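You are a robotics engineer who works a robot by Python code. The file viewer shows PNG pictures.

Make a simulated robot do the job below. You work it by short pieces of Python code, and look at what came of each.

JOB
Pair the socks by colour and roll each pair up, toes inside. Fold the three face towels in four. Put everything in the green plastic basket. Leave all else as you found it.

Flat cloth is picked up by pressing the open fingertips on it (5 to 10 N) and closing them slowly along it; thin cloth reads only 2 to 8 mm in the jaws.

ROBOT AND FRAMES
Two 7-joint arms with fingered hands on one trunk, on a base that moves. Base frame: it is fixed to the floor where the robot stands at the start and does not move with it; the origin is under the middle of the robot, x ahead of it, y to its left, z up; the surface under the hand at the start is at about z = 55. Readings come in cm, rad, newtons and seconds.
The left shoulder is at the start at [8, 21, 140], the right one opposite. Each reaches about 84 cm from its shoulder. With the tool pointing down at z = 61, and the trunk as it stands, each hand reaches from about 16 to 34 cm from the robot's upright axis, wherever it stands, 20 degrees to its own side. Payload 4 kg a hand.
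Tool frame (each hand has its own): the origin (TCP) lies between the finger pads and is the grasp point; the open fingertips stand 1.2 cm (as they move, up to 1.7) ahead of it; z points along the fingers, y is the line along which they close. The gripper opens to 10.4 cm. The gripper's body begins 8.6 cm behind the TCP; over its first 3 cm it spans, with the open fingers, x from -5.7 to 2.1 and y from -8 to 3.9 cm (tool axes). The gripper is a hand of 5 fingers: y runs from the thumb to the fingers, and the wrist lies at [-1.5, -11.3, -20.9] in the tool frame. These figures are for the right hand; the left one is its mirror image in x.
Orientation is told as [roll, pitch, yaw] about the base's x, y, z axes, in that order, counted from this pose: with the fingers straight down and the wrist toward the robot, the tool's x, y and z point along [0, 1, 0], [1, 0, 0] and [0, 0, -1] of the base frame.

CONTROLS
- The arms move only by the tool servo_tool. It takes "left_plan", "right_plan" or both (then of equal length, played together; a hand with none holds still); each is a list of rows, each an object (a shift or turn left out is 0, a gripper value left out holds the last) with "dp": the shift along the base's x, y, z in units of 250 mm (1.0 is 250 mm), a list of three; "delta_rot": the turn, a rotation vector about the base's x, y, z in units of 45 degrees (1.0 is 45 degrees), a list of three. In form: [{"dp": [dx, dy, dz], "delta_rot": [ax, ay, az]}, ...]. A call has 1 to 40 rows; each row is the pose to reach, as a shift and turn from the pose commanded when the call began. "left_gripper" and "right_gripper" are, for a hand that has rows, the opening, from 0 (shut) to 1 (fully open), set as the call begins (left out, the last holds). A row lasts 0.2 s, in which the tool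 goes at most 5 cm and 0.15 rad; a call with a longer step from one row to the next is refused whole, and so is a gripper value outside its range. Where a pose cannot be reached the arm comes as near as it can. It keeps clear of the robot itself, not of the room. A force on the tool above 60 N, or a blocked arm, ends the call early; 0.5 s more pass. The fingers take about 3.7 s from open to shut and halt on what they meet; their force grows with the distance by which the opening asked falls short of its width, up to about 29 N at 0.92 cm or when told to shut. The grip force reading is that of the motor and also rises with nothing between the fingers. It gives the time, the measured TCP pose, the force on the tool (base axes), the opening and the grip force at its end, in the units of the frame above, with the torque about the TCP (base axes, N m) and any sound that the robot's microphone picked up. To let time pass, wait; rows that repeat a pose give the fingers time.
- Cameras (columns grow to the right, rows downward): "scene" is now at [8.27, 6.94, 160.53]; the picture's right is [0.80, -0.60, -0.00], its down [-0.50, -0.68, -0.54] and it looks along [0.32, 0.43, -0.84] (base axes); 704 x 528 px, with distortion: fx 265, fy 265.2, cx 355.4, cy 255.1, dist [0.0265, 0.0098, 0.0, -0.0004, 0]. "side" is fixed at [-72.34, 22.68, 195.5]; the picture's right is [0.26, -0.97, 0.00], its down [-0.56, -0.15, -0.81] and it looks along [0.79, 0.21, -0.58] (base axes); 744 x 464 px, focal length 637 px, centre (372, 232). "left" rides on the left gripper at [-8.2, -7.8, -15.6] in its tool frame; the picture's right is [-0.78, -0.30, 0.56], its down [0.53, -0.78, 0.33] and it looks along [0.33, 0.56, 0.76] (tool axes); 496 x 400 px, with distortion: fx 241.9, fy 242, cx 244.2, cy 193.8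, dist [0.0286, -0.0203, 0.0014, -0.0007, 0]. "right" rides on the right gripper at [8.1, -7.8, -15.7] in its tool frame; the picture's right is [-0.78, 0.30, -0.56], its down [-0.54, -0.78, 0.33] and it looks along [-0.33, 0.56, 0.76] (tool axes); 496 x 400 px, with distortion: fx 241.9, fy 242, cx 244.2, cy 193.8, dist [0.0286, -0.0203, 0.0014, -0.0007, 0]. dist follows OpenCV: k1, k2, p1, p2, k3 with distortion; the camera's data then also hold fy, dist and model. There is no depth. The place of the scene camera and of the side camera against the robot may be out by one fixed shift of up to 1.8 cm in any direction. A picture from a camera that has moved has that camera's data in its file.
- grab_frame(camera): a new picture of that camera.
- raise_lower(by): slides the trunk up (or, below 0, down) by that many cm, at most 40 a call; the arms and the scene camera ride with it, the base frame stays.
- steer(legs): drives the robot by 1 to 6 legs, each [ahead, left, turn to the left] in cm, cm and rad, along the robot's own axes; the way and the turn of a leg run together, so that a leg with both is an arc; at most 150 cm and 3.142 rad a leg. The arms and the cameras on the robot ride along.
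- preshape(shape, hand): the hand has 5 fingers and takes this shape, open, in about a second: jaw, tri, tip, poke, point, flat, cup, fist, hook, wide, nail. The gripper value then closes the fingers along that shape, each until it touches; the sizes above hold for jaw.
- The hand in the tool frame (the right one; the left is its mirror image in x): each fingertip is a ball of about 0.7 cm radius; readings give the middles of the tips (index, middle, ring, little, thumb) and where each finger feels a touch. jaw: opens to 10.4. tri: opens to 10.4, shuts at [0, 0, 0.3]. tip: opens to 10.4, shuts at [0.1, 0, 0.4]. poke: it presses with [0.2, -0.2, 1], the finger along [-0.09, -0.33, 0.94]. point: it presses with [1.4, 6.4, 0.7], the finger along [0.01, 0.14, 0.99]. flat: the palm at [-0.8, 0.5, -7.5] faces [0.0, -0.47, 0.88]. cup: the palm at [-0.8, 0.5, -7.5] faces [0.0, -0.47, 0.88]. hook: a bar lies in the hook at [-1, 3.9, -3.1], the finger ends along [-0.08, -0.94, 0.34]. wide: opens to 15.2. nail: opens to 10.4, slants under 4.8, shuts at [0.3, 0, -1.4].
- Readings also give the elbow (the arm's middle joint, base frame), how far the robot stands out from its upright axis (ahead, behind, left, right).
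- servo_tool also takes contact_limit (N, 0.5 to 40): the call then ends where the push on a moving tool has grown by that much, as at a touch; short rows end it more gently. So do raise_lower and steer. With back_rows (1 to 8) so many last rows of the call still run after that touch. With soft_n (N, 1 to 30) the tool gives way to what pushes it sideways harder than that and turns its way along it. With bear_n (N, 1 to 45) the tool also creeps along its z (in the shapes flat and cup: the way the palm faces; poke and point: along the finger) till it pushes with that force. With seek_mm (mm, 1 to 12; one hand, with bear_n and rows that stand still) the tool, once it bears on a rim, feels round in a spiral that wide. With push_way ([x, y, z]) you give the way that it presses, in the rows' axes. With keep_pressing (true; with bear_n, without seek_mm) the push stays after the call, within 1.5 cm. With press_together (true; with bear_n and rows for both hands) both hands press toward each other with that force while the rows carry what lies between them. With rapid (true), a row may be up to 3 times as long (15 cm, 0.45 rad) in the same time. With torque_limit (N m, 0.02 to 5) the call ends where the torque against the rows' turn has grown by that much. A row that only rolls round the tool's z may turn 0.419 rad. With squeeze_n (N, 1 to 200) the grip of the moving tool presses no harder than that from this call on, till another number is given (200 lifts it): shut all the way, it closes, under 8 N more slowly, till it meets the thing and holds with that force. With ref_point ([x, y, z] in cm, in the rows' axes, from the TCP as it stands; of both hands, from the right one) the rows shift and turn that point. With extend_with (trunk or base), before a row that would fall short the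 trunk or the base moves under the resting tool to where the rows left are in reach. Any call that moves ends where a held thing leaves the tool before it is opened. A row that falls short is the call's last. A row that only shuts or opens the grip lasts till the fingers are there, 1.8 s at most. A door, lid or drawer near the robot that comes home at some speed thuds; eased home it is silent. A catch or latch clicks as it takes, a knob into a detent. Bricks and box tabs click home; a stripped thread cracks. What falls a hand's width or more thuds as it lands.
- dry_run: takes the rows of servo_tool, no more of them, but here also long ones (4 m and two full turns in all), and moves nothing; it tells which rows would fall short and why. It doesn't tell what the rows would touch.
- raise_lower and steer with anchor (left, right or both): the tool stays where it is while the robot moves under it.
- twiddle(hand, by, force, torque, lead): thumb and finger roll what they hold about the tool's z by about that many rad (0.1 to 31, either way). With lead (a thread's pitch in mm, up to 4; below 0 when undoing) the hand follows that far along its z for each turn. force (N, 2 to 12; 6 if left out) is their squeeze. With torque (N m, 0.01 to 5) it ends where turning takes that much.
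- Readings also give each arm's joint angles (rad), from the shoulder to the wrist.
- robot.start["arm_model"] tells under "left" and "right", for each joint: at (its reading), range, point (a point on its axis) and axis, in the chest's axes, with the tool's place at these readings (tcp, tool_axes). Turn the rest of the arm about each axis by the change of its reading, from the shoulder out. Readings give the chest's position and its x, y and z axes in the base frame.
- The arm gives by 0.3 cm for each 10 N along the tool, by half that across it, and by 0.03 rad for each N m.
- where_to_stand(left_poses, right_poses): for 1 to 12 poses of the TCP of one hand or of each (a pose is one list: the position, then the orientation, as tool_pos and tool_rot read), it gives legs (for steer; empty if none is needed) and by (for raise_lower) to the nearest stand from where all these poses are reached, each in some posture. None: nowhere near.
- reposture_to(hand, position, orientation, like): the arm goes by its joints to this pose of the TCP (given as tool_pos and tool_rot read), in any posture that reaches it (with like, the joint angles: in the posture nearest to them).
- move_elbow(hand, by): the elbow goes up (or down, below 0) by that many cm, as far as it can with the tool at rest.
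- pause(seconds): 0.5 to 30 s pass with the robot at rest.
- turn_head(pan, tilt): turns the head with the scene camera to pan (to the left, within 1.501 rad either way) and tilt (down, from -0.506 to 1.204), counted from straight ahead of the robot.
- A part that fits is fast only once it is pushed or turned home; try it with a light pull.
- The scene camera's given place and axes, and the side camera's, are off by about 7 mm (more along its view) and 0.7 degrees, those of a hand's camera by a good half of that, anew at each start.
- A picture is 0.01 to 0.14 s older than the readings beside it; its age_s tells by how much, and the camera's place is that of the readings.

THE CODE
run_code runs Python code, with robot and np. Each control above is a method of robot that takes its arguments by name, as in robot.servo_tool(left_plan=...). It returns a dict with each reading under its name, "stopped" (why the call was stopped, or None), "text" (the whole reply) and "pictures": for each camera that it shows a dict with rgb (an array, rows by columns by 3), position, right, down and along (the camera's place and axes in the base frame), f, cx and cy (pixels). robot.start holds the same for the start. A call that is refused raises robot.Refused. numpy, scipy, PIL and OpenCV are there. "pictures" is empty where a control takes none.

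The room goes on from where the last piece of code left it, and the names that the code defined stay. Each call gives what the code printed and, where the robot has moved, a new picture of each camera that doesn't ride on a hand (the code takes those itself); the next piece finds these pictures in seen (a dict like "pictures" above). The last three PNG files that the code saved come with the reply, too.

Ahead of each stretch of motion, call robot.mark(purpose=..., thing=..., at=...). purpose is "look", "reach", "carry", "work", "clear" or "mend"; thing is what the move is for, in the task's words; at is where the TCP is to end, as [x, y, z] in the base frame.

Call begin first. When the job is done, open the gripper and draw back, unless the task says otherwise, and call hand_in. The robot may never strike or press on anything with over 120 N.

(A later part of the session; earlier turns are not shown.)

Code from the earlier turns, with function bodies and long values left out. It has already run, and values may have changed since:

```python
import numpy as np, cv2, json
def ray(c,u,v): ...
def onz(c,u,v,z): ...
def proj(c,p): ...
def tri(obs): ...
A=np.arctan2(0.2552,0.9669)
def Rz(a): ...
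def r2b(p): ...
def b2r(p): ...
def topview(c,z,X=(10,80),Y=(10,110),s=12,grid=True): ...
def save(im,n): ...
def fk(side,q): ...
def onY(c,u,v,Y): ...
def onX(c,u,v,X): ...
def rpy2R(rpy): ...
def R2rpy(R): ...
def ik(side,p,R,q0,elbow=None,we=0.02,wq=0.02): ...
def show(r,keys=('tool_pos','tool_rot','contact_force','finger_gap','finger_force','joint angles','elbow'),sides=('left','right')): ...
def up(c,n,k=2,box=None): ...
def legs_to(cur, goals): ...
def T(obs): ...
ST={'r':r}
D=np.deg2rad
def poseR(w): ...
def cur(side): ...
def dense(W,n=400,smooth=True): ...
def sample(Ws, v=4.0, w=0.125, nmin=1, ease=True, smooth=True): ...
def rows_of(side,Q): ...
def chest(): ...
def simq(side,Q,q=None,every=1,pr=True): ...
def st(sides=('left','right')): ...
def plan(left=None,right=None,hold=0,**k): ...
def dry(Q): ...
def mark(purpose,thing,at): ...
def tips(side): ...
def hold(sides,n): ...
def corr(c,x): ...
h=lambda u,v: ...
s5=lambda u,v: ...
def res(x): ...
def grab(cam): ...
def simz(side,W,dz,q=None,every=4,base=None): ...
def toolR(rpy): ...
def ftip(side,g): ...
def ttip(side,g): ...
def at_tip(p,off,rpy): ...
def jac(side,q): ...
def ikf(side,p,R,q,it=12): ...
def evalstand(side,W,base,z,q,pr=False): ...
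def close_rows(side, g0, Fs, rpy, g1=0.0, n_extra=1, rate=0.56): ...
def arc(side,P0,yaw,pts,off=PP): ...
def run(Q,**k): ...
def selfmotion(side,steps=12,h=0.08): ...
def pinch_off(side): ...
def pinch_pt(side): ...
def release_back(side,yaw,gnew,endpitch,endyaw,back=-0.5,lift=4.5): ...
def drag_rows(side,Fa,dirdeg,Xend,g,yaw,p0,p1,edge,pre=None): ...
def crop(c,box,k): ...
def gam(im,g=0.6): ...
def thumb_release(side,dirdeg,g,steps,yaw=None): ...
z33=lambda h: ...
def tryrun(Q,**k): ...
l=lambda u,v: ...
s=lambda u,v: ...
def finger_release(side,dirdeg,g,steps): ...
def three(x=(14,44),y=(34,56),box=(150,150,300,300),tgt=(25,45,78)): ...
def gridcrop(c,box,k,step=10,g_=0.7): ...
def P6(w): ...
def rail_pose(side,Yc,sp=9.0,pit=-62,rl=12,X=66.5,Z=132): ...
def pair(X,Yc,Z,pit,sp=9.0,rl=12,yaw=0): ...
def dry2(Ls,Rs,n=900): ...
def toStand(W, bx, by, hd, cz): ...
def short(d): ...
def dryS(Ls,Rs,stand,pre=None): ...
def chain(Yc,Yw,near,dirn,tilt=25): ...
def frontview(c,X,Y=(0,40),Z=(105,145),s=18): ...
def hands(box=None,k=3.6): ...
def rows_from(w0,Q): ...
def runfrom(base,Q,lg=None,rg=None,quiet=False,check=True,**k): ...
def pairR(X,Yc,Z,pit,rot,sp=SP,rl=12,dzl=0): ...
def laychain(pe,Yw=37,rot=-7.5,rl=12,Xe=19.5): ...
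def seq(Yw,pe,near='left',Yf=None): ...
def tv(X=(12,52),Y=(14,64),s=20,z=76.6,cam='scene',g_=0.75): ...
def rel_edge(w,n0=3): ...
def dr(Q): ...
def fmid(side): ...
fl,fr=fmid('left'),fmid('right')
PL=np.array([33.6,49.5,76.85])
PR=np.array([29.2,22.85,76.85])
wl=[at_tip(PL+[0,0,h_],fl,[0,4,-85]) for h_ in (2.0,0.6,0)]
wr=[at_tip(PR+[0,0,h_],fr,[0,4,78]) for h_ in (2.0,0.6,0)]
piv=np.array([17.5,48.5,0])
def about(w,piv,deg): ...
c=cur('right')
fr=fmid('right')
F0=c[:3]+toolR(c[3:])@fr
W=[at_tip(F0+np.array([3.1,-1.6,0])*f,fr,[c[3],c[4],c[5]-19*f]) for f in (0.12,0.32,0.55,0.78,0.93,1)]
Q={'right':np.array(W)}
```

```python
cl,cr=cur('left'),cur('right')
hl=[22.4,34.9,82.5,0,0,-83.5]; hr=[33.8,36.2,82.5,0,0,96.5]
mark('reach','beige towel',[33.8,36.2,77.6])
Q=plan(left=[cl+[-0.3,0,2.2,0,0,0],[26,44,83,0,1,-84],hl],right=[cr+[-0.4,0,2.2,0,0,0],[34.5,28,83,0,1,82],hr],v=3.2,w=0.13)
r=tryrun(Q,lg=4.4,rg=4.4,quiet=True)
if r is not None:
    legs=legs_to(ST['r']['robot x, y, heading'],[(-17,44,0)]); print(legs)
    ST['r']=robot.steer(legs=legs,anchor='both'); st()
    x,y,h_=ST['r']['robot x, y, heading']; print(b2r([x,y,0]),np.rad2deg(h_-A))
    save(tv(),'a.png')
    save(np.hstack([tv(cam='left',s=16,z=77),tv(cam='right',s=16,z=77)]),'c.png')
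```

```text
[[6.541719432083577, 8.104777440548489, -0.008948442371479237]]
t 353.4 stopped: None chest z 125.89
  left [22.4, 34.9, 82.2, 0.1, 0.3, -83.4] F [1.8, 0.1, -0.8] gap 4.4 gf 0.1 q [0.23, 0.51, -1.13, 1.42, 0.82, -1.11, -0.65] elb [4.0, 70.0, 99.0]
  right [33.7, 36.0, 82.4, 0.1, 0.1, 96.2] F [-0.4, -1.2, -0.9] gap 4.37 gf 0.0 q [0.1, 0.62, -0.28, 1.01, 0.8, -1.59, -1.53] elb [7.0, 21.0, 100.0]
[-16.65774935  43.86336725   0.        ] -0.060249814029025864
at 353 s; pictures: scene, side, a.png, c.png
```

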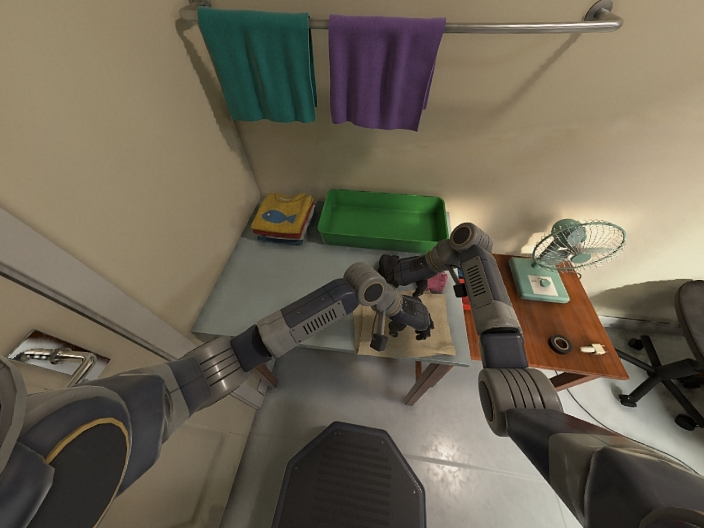

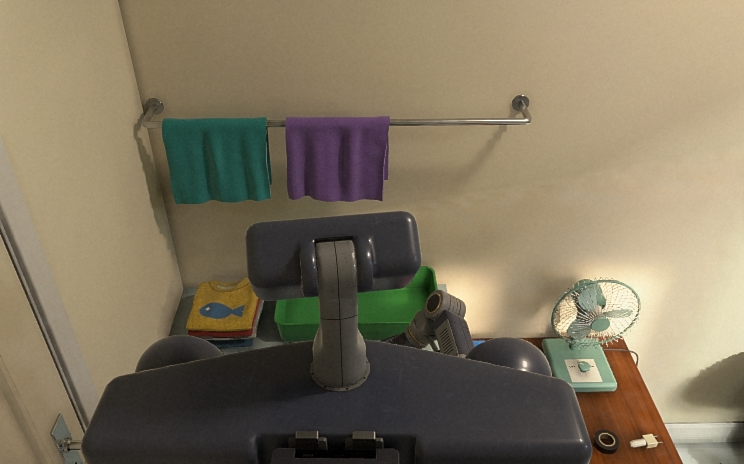

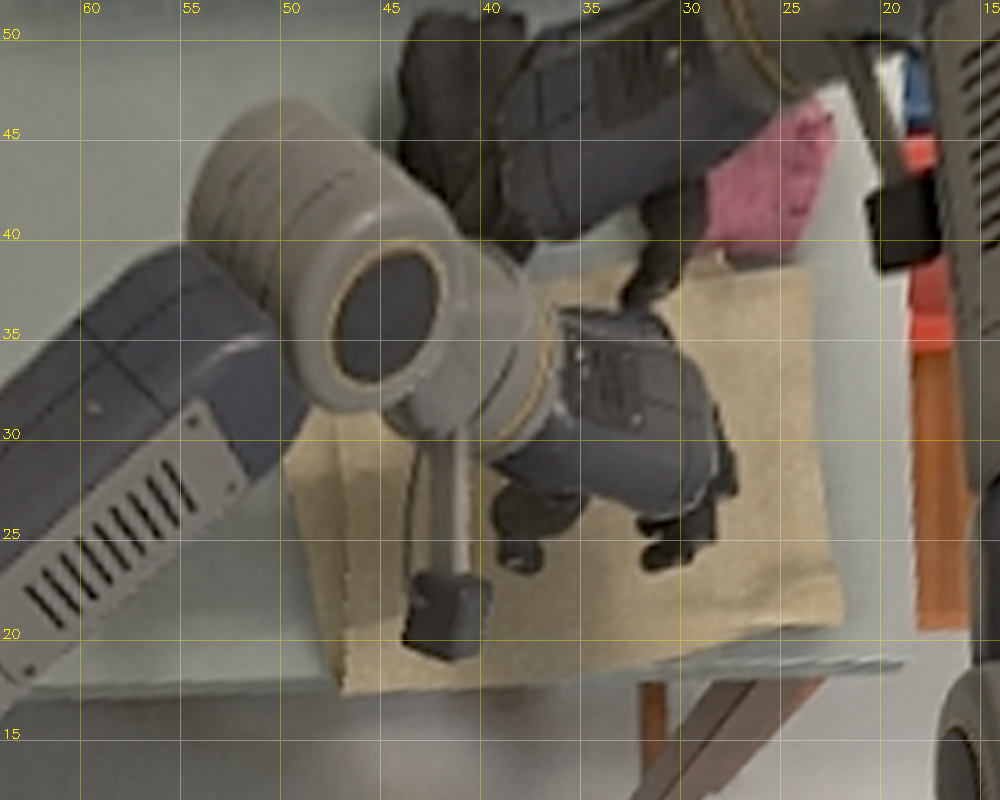

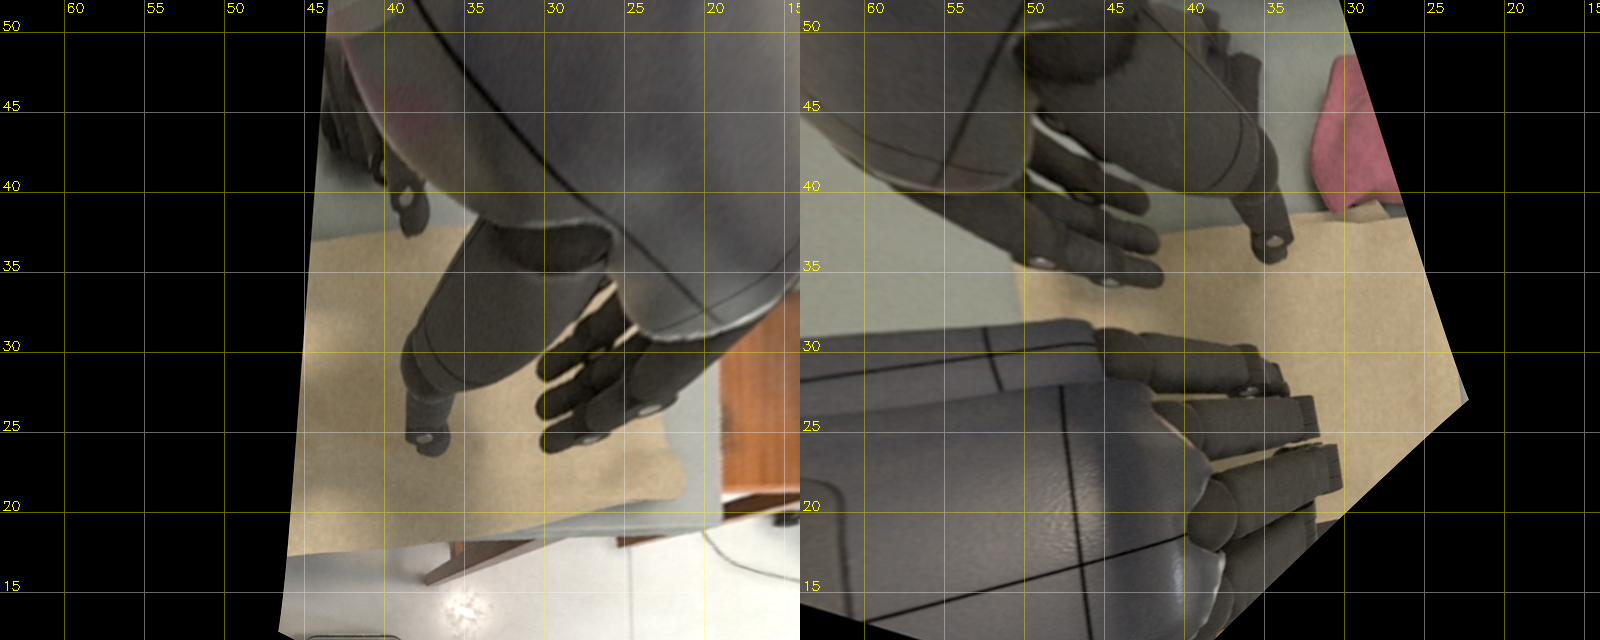

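```python
wl=[22.2,34.9,77.65,0,0,-83.5]; wr=[34.3,36.4,77.65,0,0,96.5]
mark('reach','beige towel',wr)
r=tryrun(plan(left=[wl],right=[wr],v=1.6),lg=4.4,rg=4.4)
for s_ in ('left','right'): print(s_,b2r(tips(s_)).round(2).tolist())
```

```text
t 354.7 stopped: None chest z 125.91
  left [22.2, 34.9, 77.8, 0.1, 0.2, -83.4] F [1.1, 0.4, 4.7] gap 4.4 gf 0.0 q [0.22, 0.46, -1.13, 1.3, 0.83, -1.0, -0.74] elb [3.0, 69.0, 99.0]
  right [34.3, 36.4, 77.7, 0.2, 0.1, 96.2] F [-1.2, -2.3, 4.0] gap 4.39 gf 0.1 q [0.07, 0.64, -0.28, 0.82, 0.81, -1.46, -1.63] elb [7.0, 21.0, 101.0]
left [[22.01, 32.03, 77.39], [23.66, 32.16, 77.36], [25.24, 32.26, 77.83], [26.83, 32.17, 79.1], [21.78, 37.83, 77.49]]
right [[33.39, 39.25, 77.37], [35.05, 39.42, 77.39], [36.76, 39.73, 77.71], [38.21, 40.06, 78.91], [34.63, 33.44, 77.48]]
at 355 s; pictures: scene, side
```

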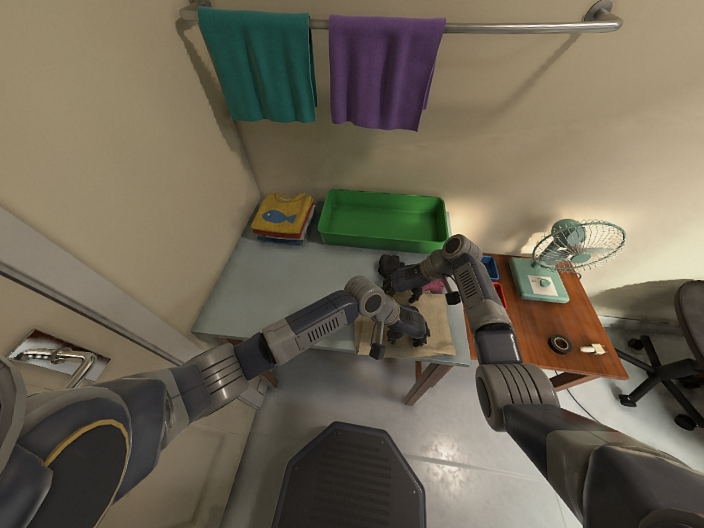

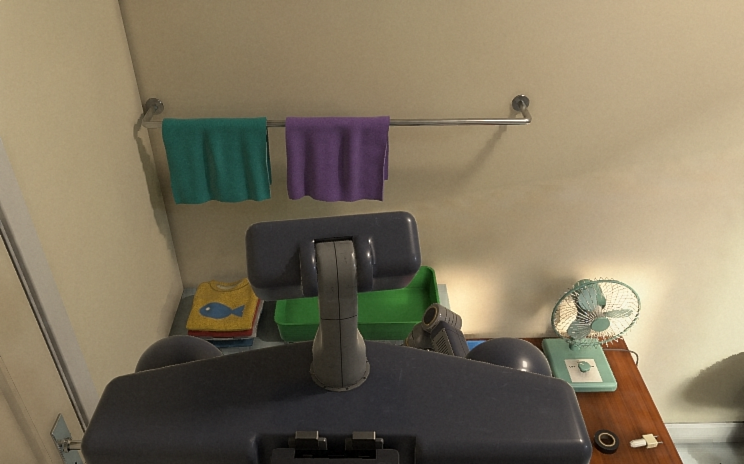

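```python
Q={s_:np.array([cur(s_)+[0,0,0,0,-0.8,0]]*9) for s_ in ('left','right')}
r=run(Q,lg=0,rg=0,bear_n=7,squeeze_n=14)
for s_ in ('left','right'): print(s_,b2r(tips(s_)).round(2).tolist())
save(hands(),'a.png'); save(tv(),'b.png')
```

```text
t 357.0 stopped: None chest z 125.89
  left [22.3, 34.8, 77.9, 0.3, -1.1, -83.4] F [2.7, -2.8, 7.2] gap 0.24 gf 14.0 q [0.23, 0.45, -1.13, 1.3, 0.84, -0.99, -0.76] elb [3.0, 70.0, 98.0]
  right [34.3, 36.6, 77.8, -0.1, -0.9, 96.6] F [-1.4, 0.9, 7.1] gap 0.03 gf 14.3 q [0.07, 0.64, -0.27, 0.81, 0.83, -1.46, -1.65] elb [7.0, 21.0, 101.0]
left [[21.8, 34.12, 77.37], [23.47, 34.55, 77.4], [25.07, 35.05, 77.88], [26.55, 35.12, 79.07], [22.18, 36.81, 77.46]]
right [[33.68, 36.76, 77.35], [35.36, 37.37, 77.3], [37.11, 36.89, 77.73], [38.6, 37.19, 79.04], [34.56, 34.75, 77.34]]
at 358 s; pictures: scene, side, a.png, b.png
```

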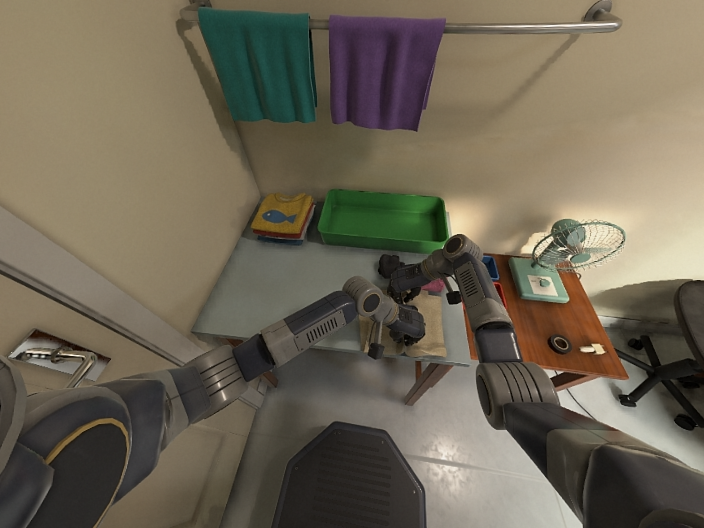

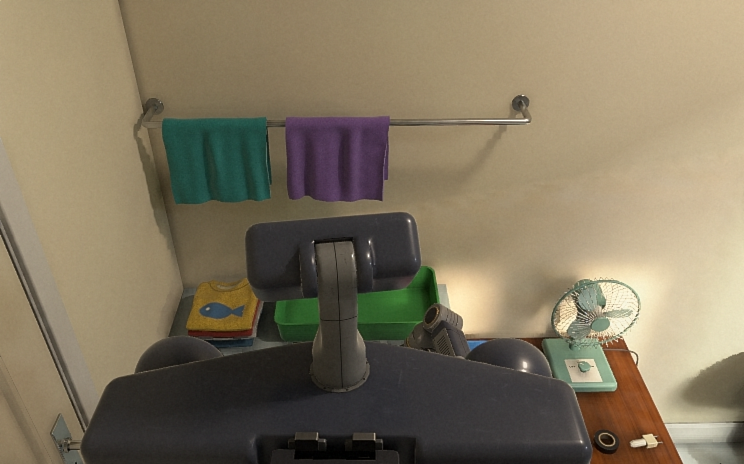

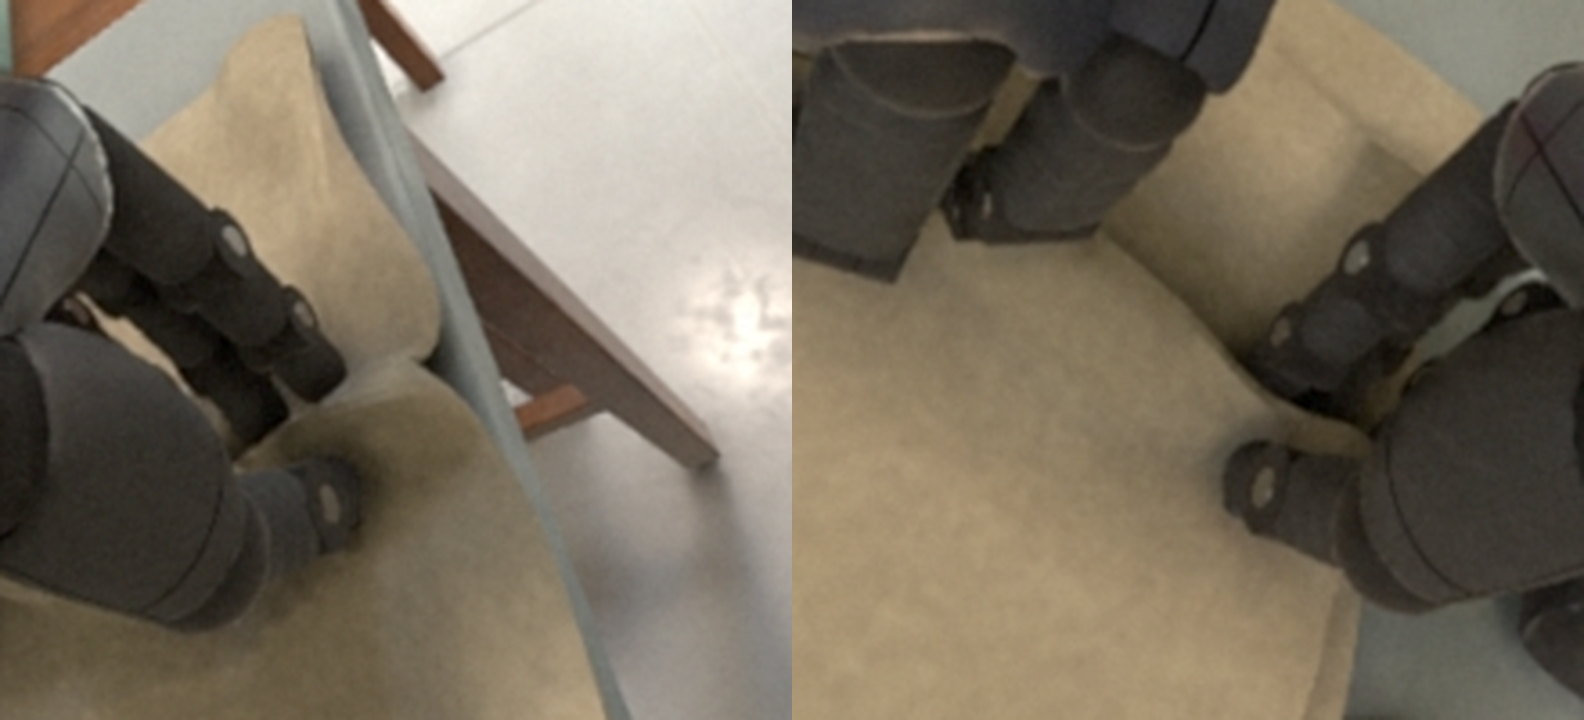

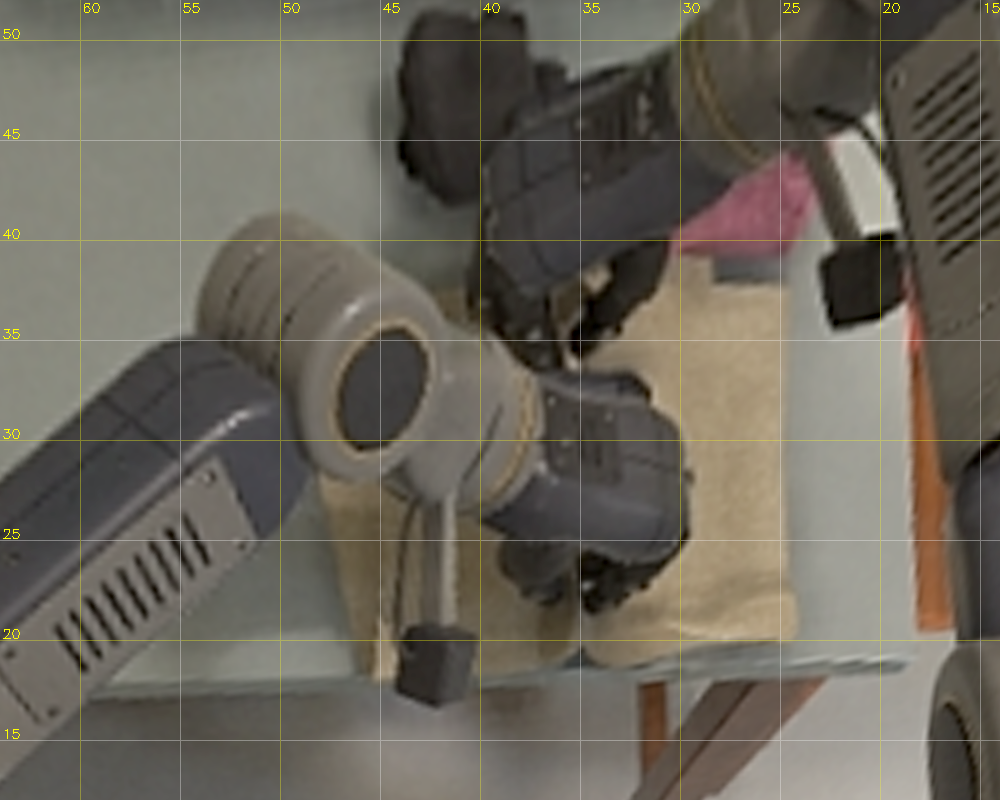

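```python
cl,cr=cur('left'),cur('right')
mark('work','beige towel',cr+[0,0,14,0,0,0])
r=tryrun(plan(left=[cl+[0,0,6,0,0.8,0]],right=[cr+[0,0,6,0,0.8,0]],v=1.6),lg=0,rg=0,squeeze_n=14)
for s_ in ('left','right'): print(s_,np.array(r[s_+'_fingertips']).round(2).tolist())
Rn=grab('right'); Ln=grab('left'); SCn=grab('scene')
save(np.hstack([gam(crop(Ln,(0,0,496,400),1.7),0.7),gam(crop(Rn,(0,0,496,400),1.7),0.7)]),'a.png')
save(gridcrop(SCn,(330,260,490,380),6,g_=0.7),'b.png')
```

```text
t 359.2 stopped: None chest z 125.88
  left [22.3, 34.9, 83.6, 0.0, 0.1, -83.4] F [1.6, -1.1, -3.1] gap 0.0 gf 13.8 q [0.22, 0.51, -1.1, 1.46, 0.81, -1.15, -0.63] elb [4.0, 70.0, 99.0]
  right [34.3, 36.4, 83.5, 0.2, -0.2, 96.5] F [-0.4, -0.9, -0.5] gap 0.0 gf 13.8 q [0.09, 0.65, -0.27, 1.0, 0.81, -1.61, -1.52] elb [7.0, 21.0, 101.0]
left [[-0.6, 0.29, 0.5], [1.24, 0.45, 0.56], [2.81, 0.01, 0.03], [4.26, 0.2, -1.16], [0.1, -1.52, 0.25]]
right [[0.91, 0.28, 0.36], [-1.19, 0.57, 0.43], [-2.8, 0.0, 0.08], [-4.32, 0.14, -1.23], [0.17, -1.64, 0.43]]
at 359 s; pictures: scene, side, a.png, b.png
```

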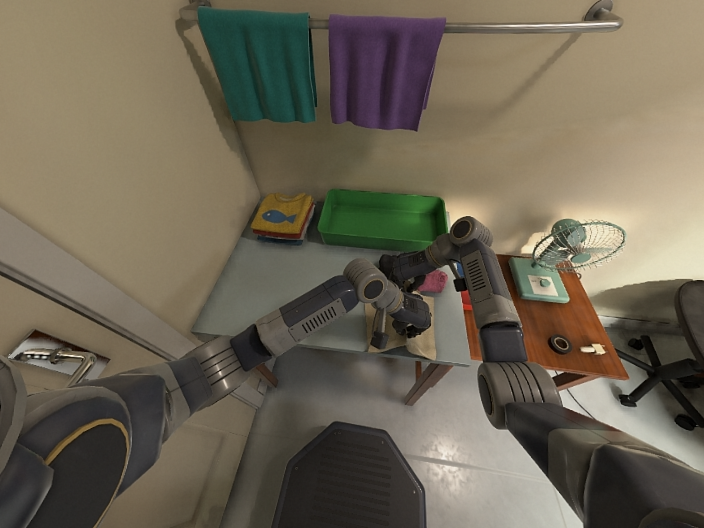

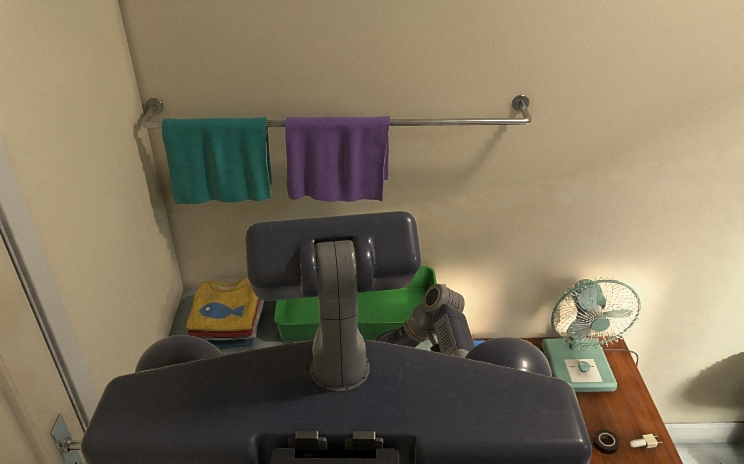

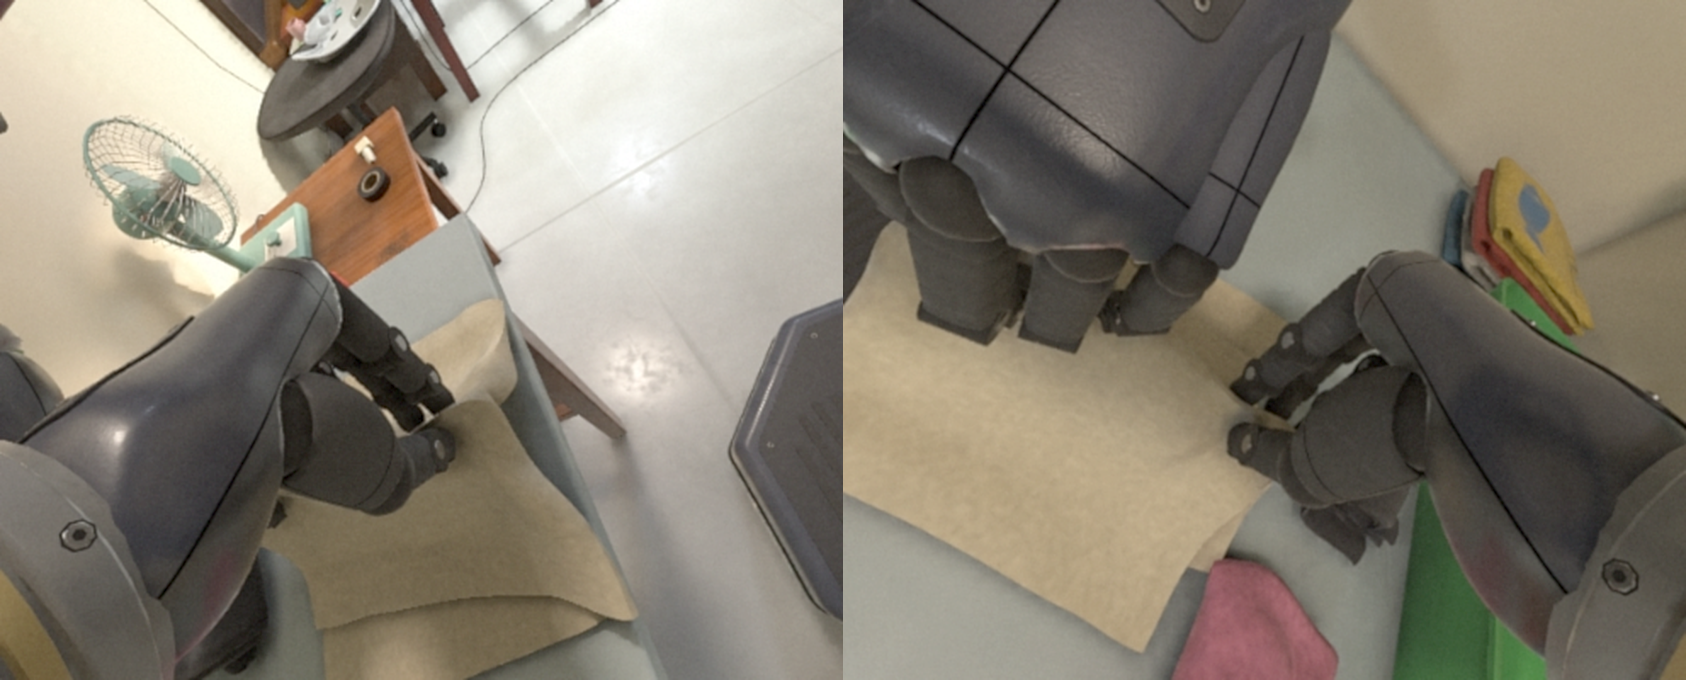

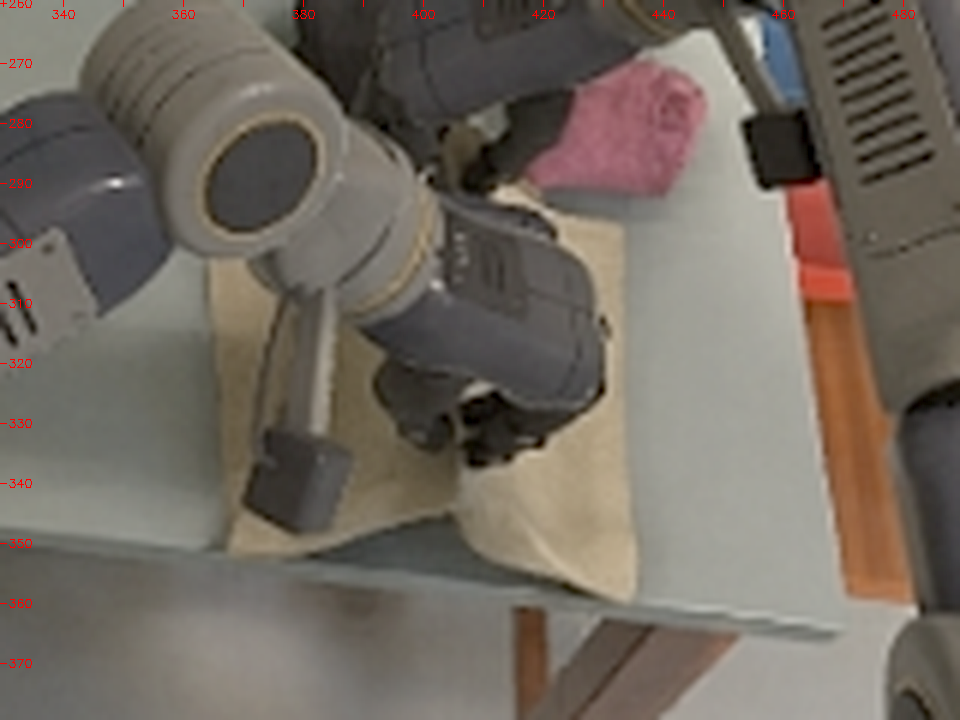

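```python
save(np.hstack([tv(X=(12,46),Y=(18,56),cam='left',s=20,z=76.5),tv(X=(12,46),Y=(18,56),cam='right',s=20,z=76.5)]),'a.png')
save(tv(X=(12,46),Y=(18,56),s=24,z=76.5),'b.png')
save(np.hstack([gam(crop(Ln,(140,200,400,400),3.4),0.7),gam(crop(Rn,(120,200,380,400),3.4),0.7)]),'c.png')
```

```text
at 359 s; pictures: a.png, b.png, c.png
```

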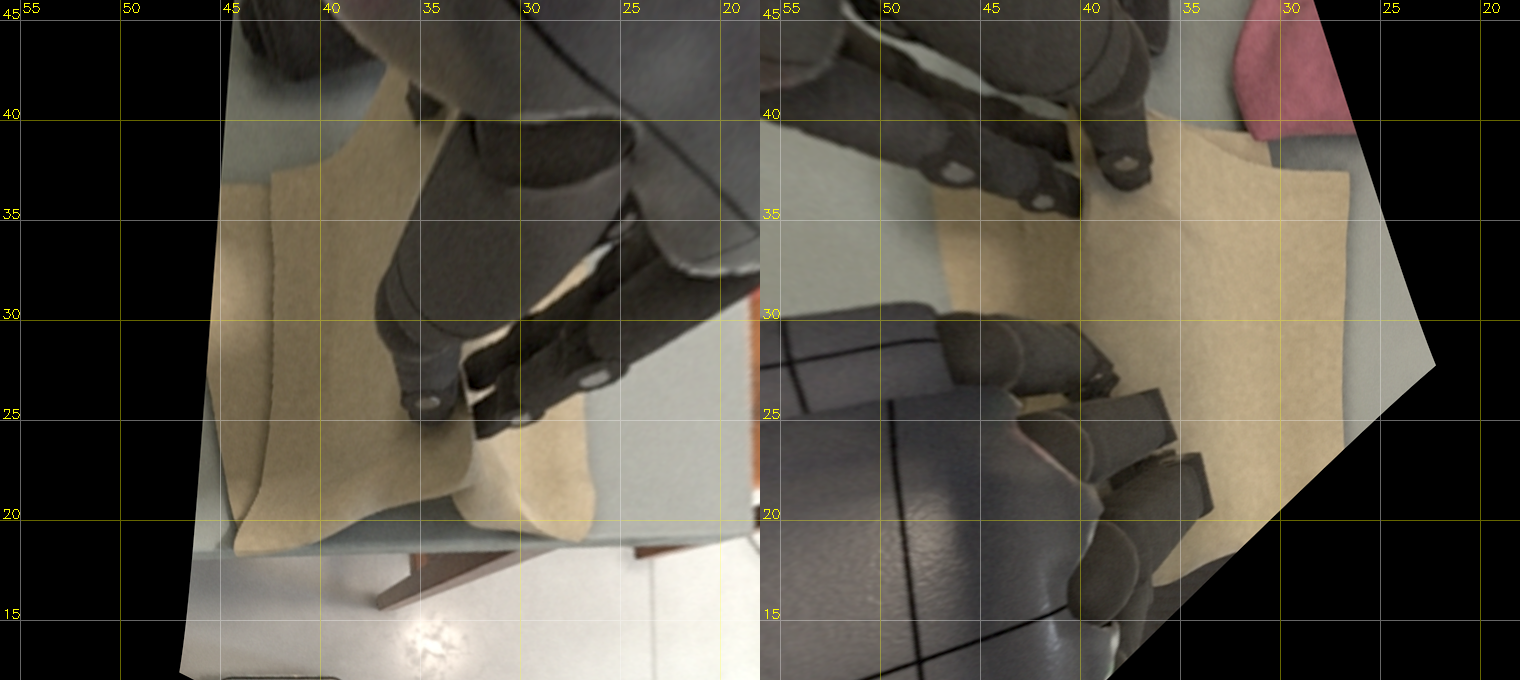

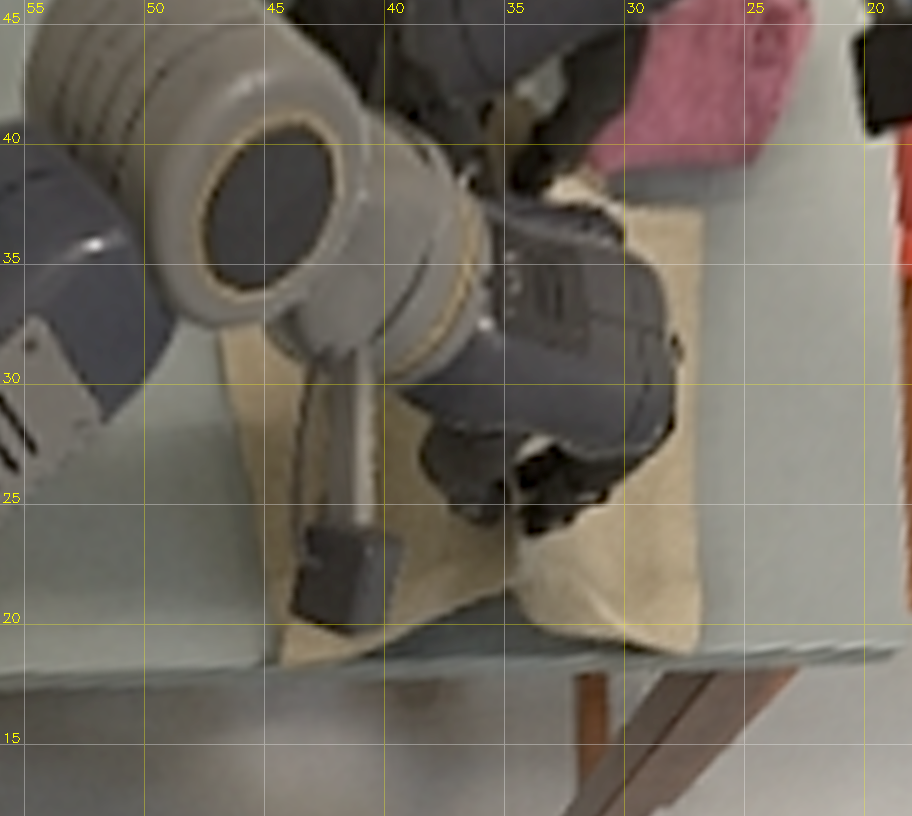

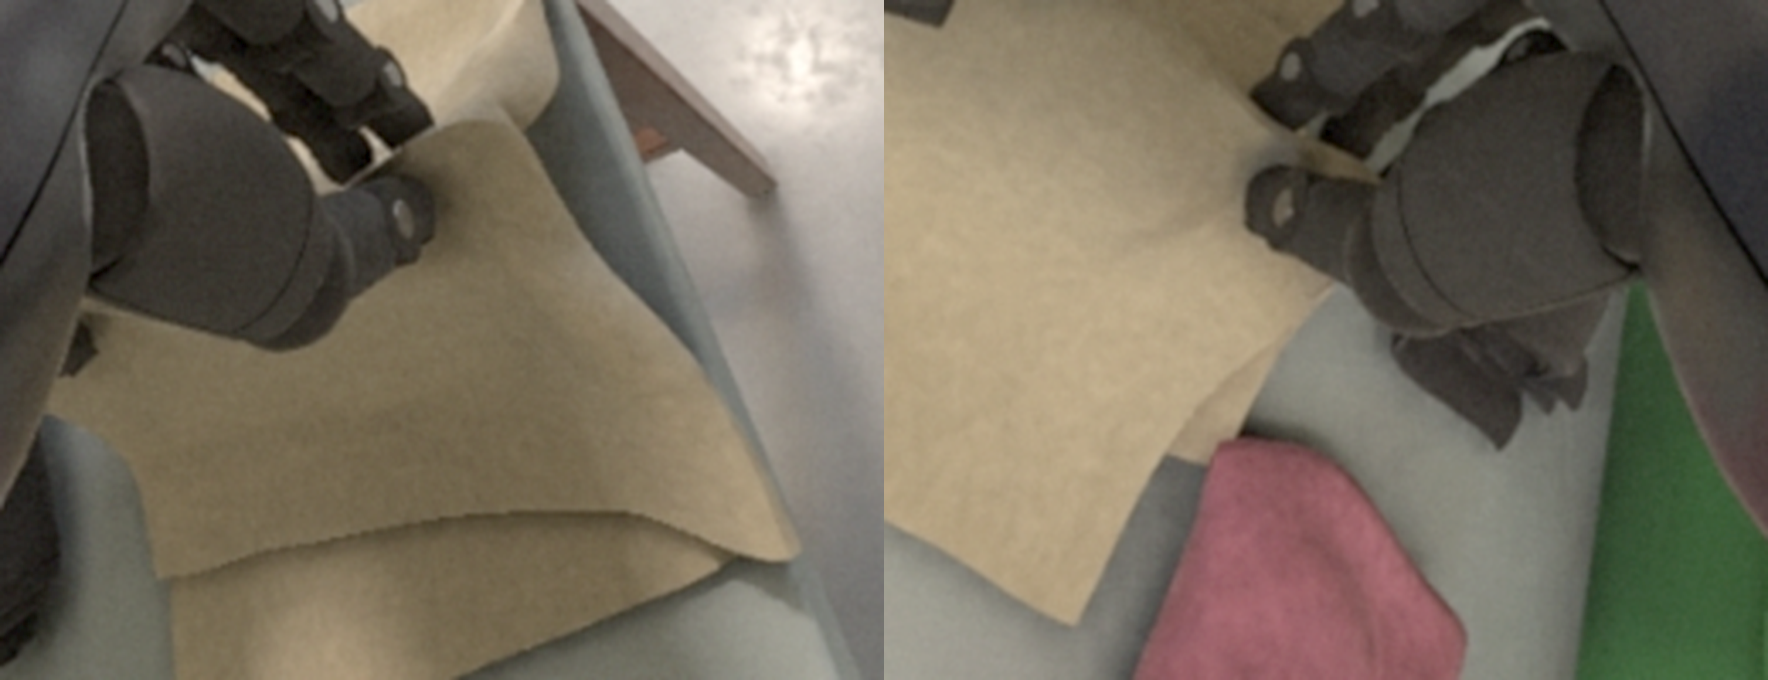

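```python
wl=[19.9,36.2,77.8,0,-0.5,-93]; wr=[31.95,35.7,77.8,0,-0.5,87]
mark('mend','beige towel',wr)
cl,cr=cur('left'),cur('right')
ml=(np.array(wl)*0.7+cl*0.3); ml[2]=81.2; mr=(np.array(wr)*0.7+cr*0.3); mr[2]=81.2
r=tryrun(plan(left=[ml,wl],right=[mr,wr],v=1.3),lg=0,rg=0,squeeze_n=14)
Rn=grab('right'); Ln=grab('left')
save(np.hstack([gam(crop(Ln,(0,0,496,400),1.7),0.7),gam(crop(Rn,(0,0,496,400),1.7),0.7)]),'a.png')
save(tv(X=(10,46),Y=(18,56),s=24,z=76.5),'b.png')
```

```text
t 360.9 stopped: None chest z 125.93
  left [19.9, 36.2, 78.2, 0.2, -0.6, -93.1] F [3.1, 0.5, 9.6] gap 0.0 gf 13.8 q [0.28, 0.43, -1.15, 1.35, 0.9, -1.1, -0.95] elb [2.0, 70.0, 98.0]
  right [31.8, 35.8, 78.2, 0.0, -0.1, 86.7] F [-3.3, 0.6, 12.0] gap 0.0 gf 13.9 q [0.12, 0.48, -0.25, 1.07, 0.76, -1.44, -1.47] elb [3.0, 21.0, 98.0]
at 361 s; pictures: scene, side, a.png, b.png
```

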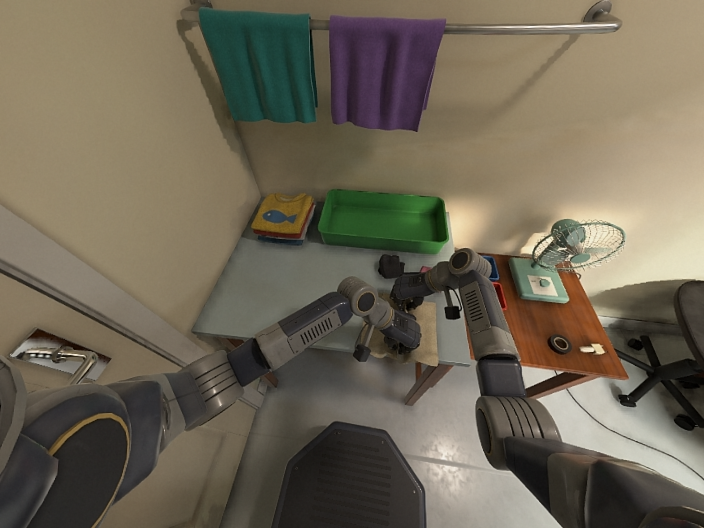

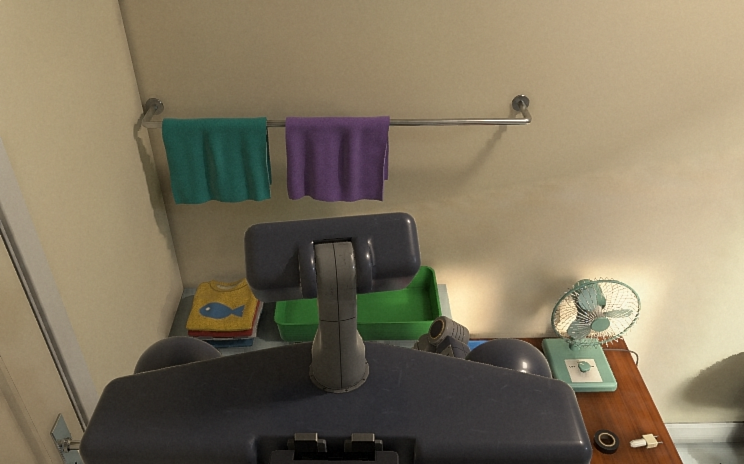

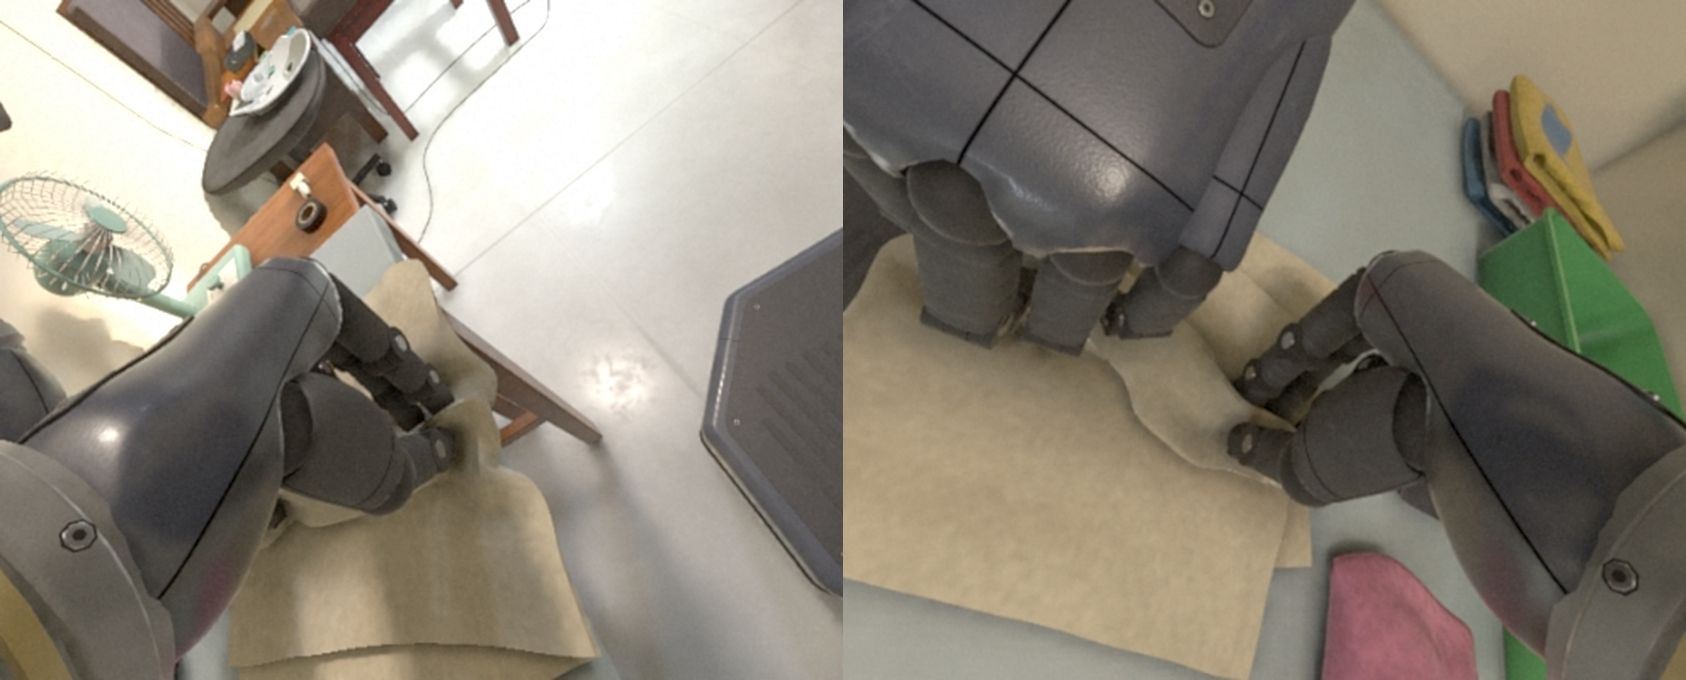

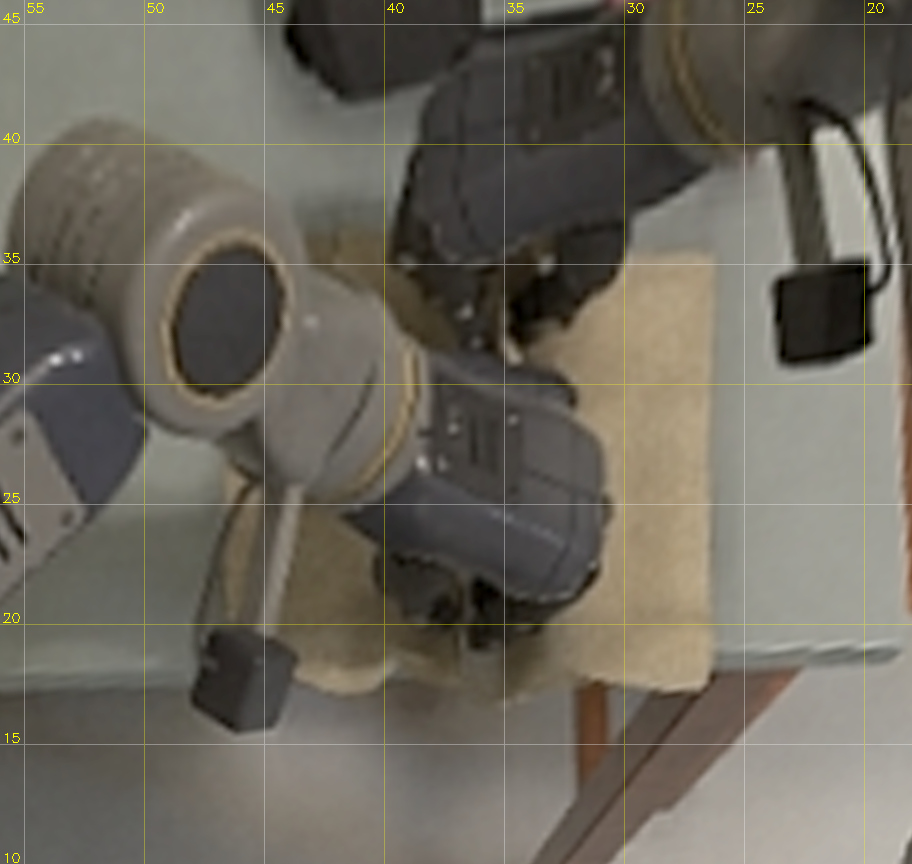

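```python
cl,cr=cur('left'),cur('right')
mark('mend','beige towel',[32,28.5,84])
r=run(plan(left=[cl+[0,0,2.6,0,0,0]],right=[cr+[0,0,2.6,0,0,0]],v=1.4),lg=0,rg=0,quiet=True)
cl,cr=cur('left'),cur('right')
QL=np.array([cl+[0,0,dz,0,0,0] for dz in (0,0,0.1,0.5,1.4,2.6)]); QR=np.array([cr+[0,0,dz,0,0,0] for dz in (0,0,0.1,0.5,1.4,2.6)])
Q2=sample({'left':[QL[-1],[23.5,41.5,84.5,0,0,-92],[32,42,84,0,0,-90]],'right':[QR[-1],[32,30.5,84.5,0,0,88],[32,28.5,84,0,0,90]]},v=3)
r=tryrun({'left':np.vstack([QL,Q2['left']]),'right':np.vstack([QR,Q2['right']])},lg=2.3,rg=2.3)
save(np.hstack([tv(X=(12,46),Y=(18,56),cam='left',s=20,z=76.7),tv(X=(12,46),Y=(18,56),cam='right',s=20,z=76.7)]),'a.png')
save(tv(X=(10,46),Y=(18,56),s=24,z=76.7),'b.png')
```

```text
t 366.2 stopped: None chest z 125.9
  left [32.0, 42.0, 84.0, -0.1, -0.2, -90.2] F [-1.0, -0.9, 0.0] gap 2.26 gf 0.1 q [0.26, 0.74, -1.0, 1.13, 1.16, -1.23, -1.06] elb [9.0, 71.0, 103.0]
  right [32.0, 28.5, 84.0, -0.1, -0.3, 89.9] F [-0.1, -0.7, 1.2] gap 2.33 gf 0.1 q [0.27, 0.53, -0.22, 1.19, 0.77, -1.71, -1.55] elb [4.0, 19.0, 99.0]
at 366 s; pictures: scene, side, a.png, b.png
```

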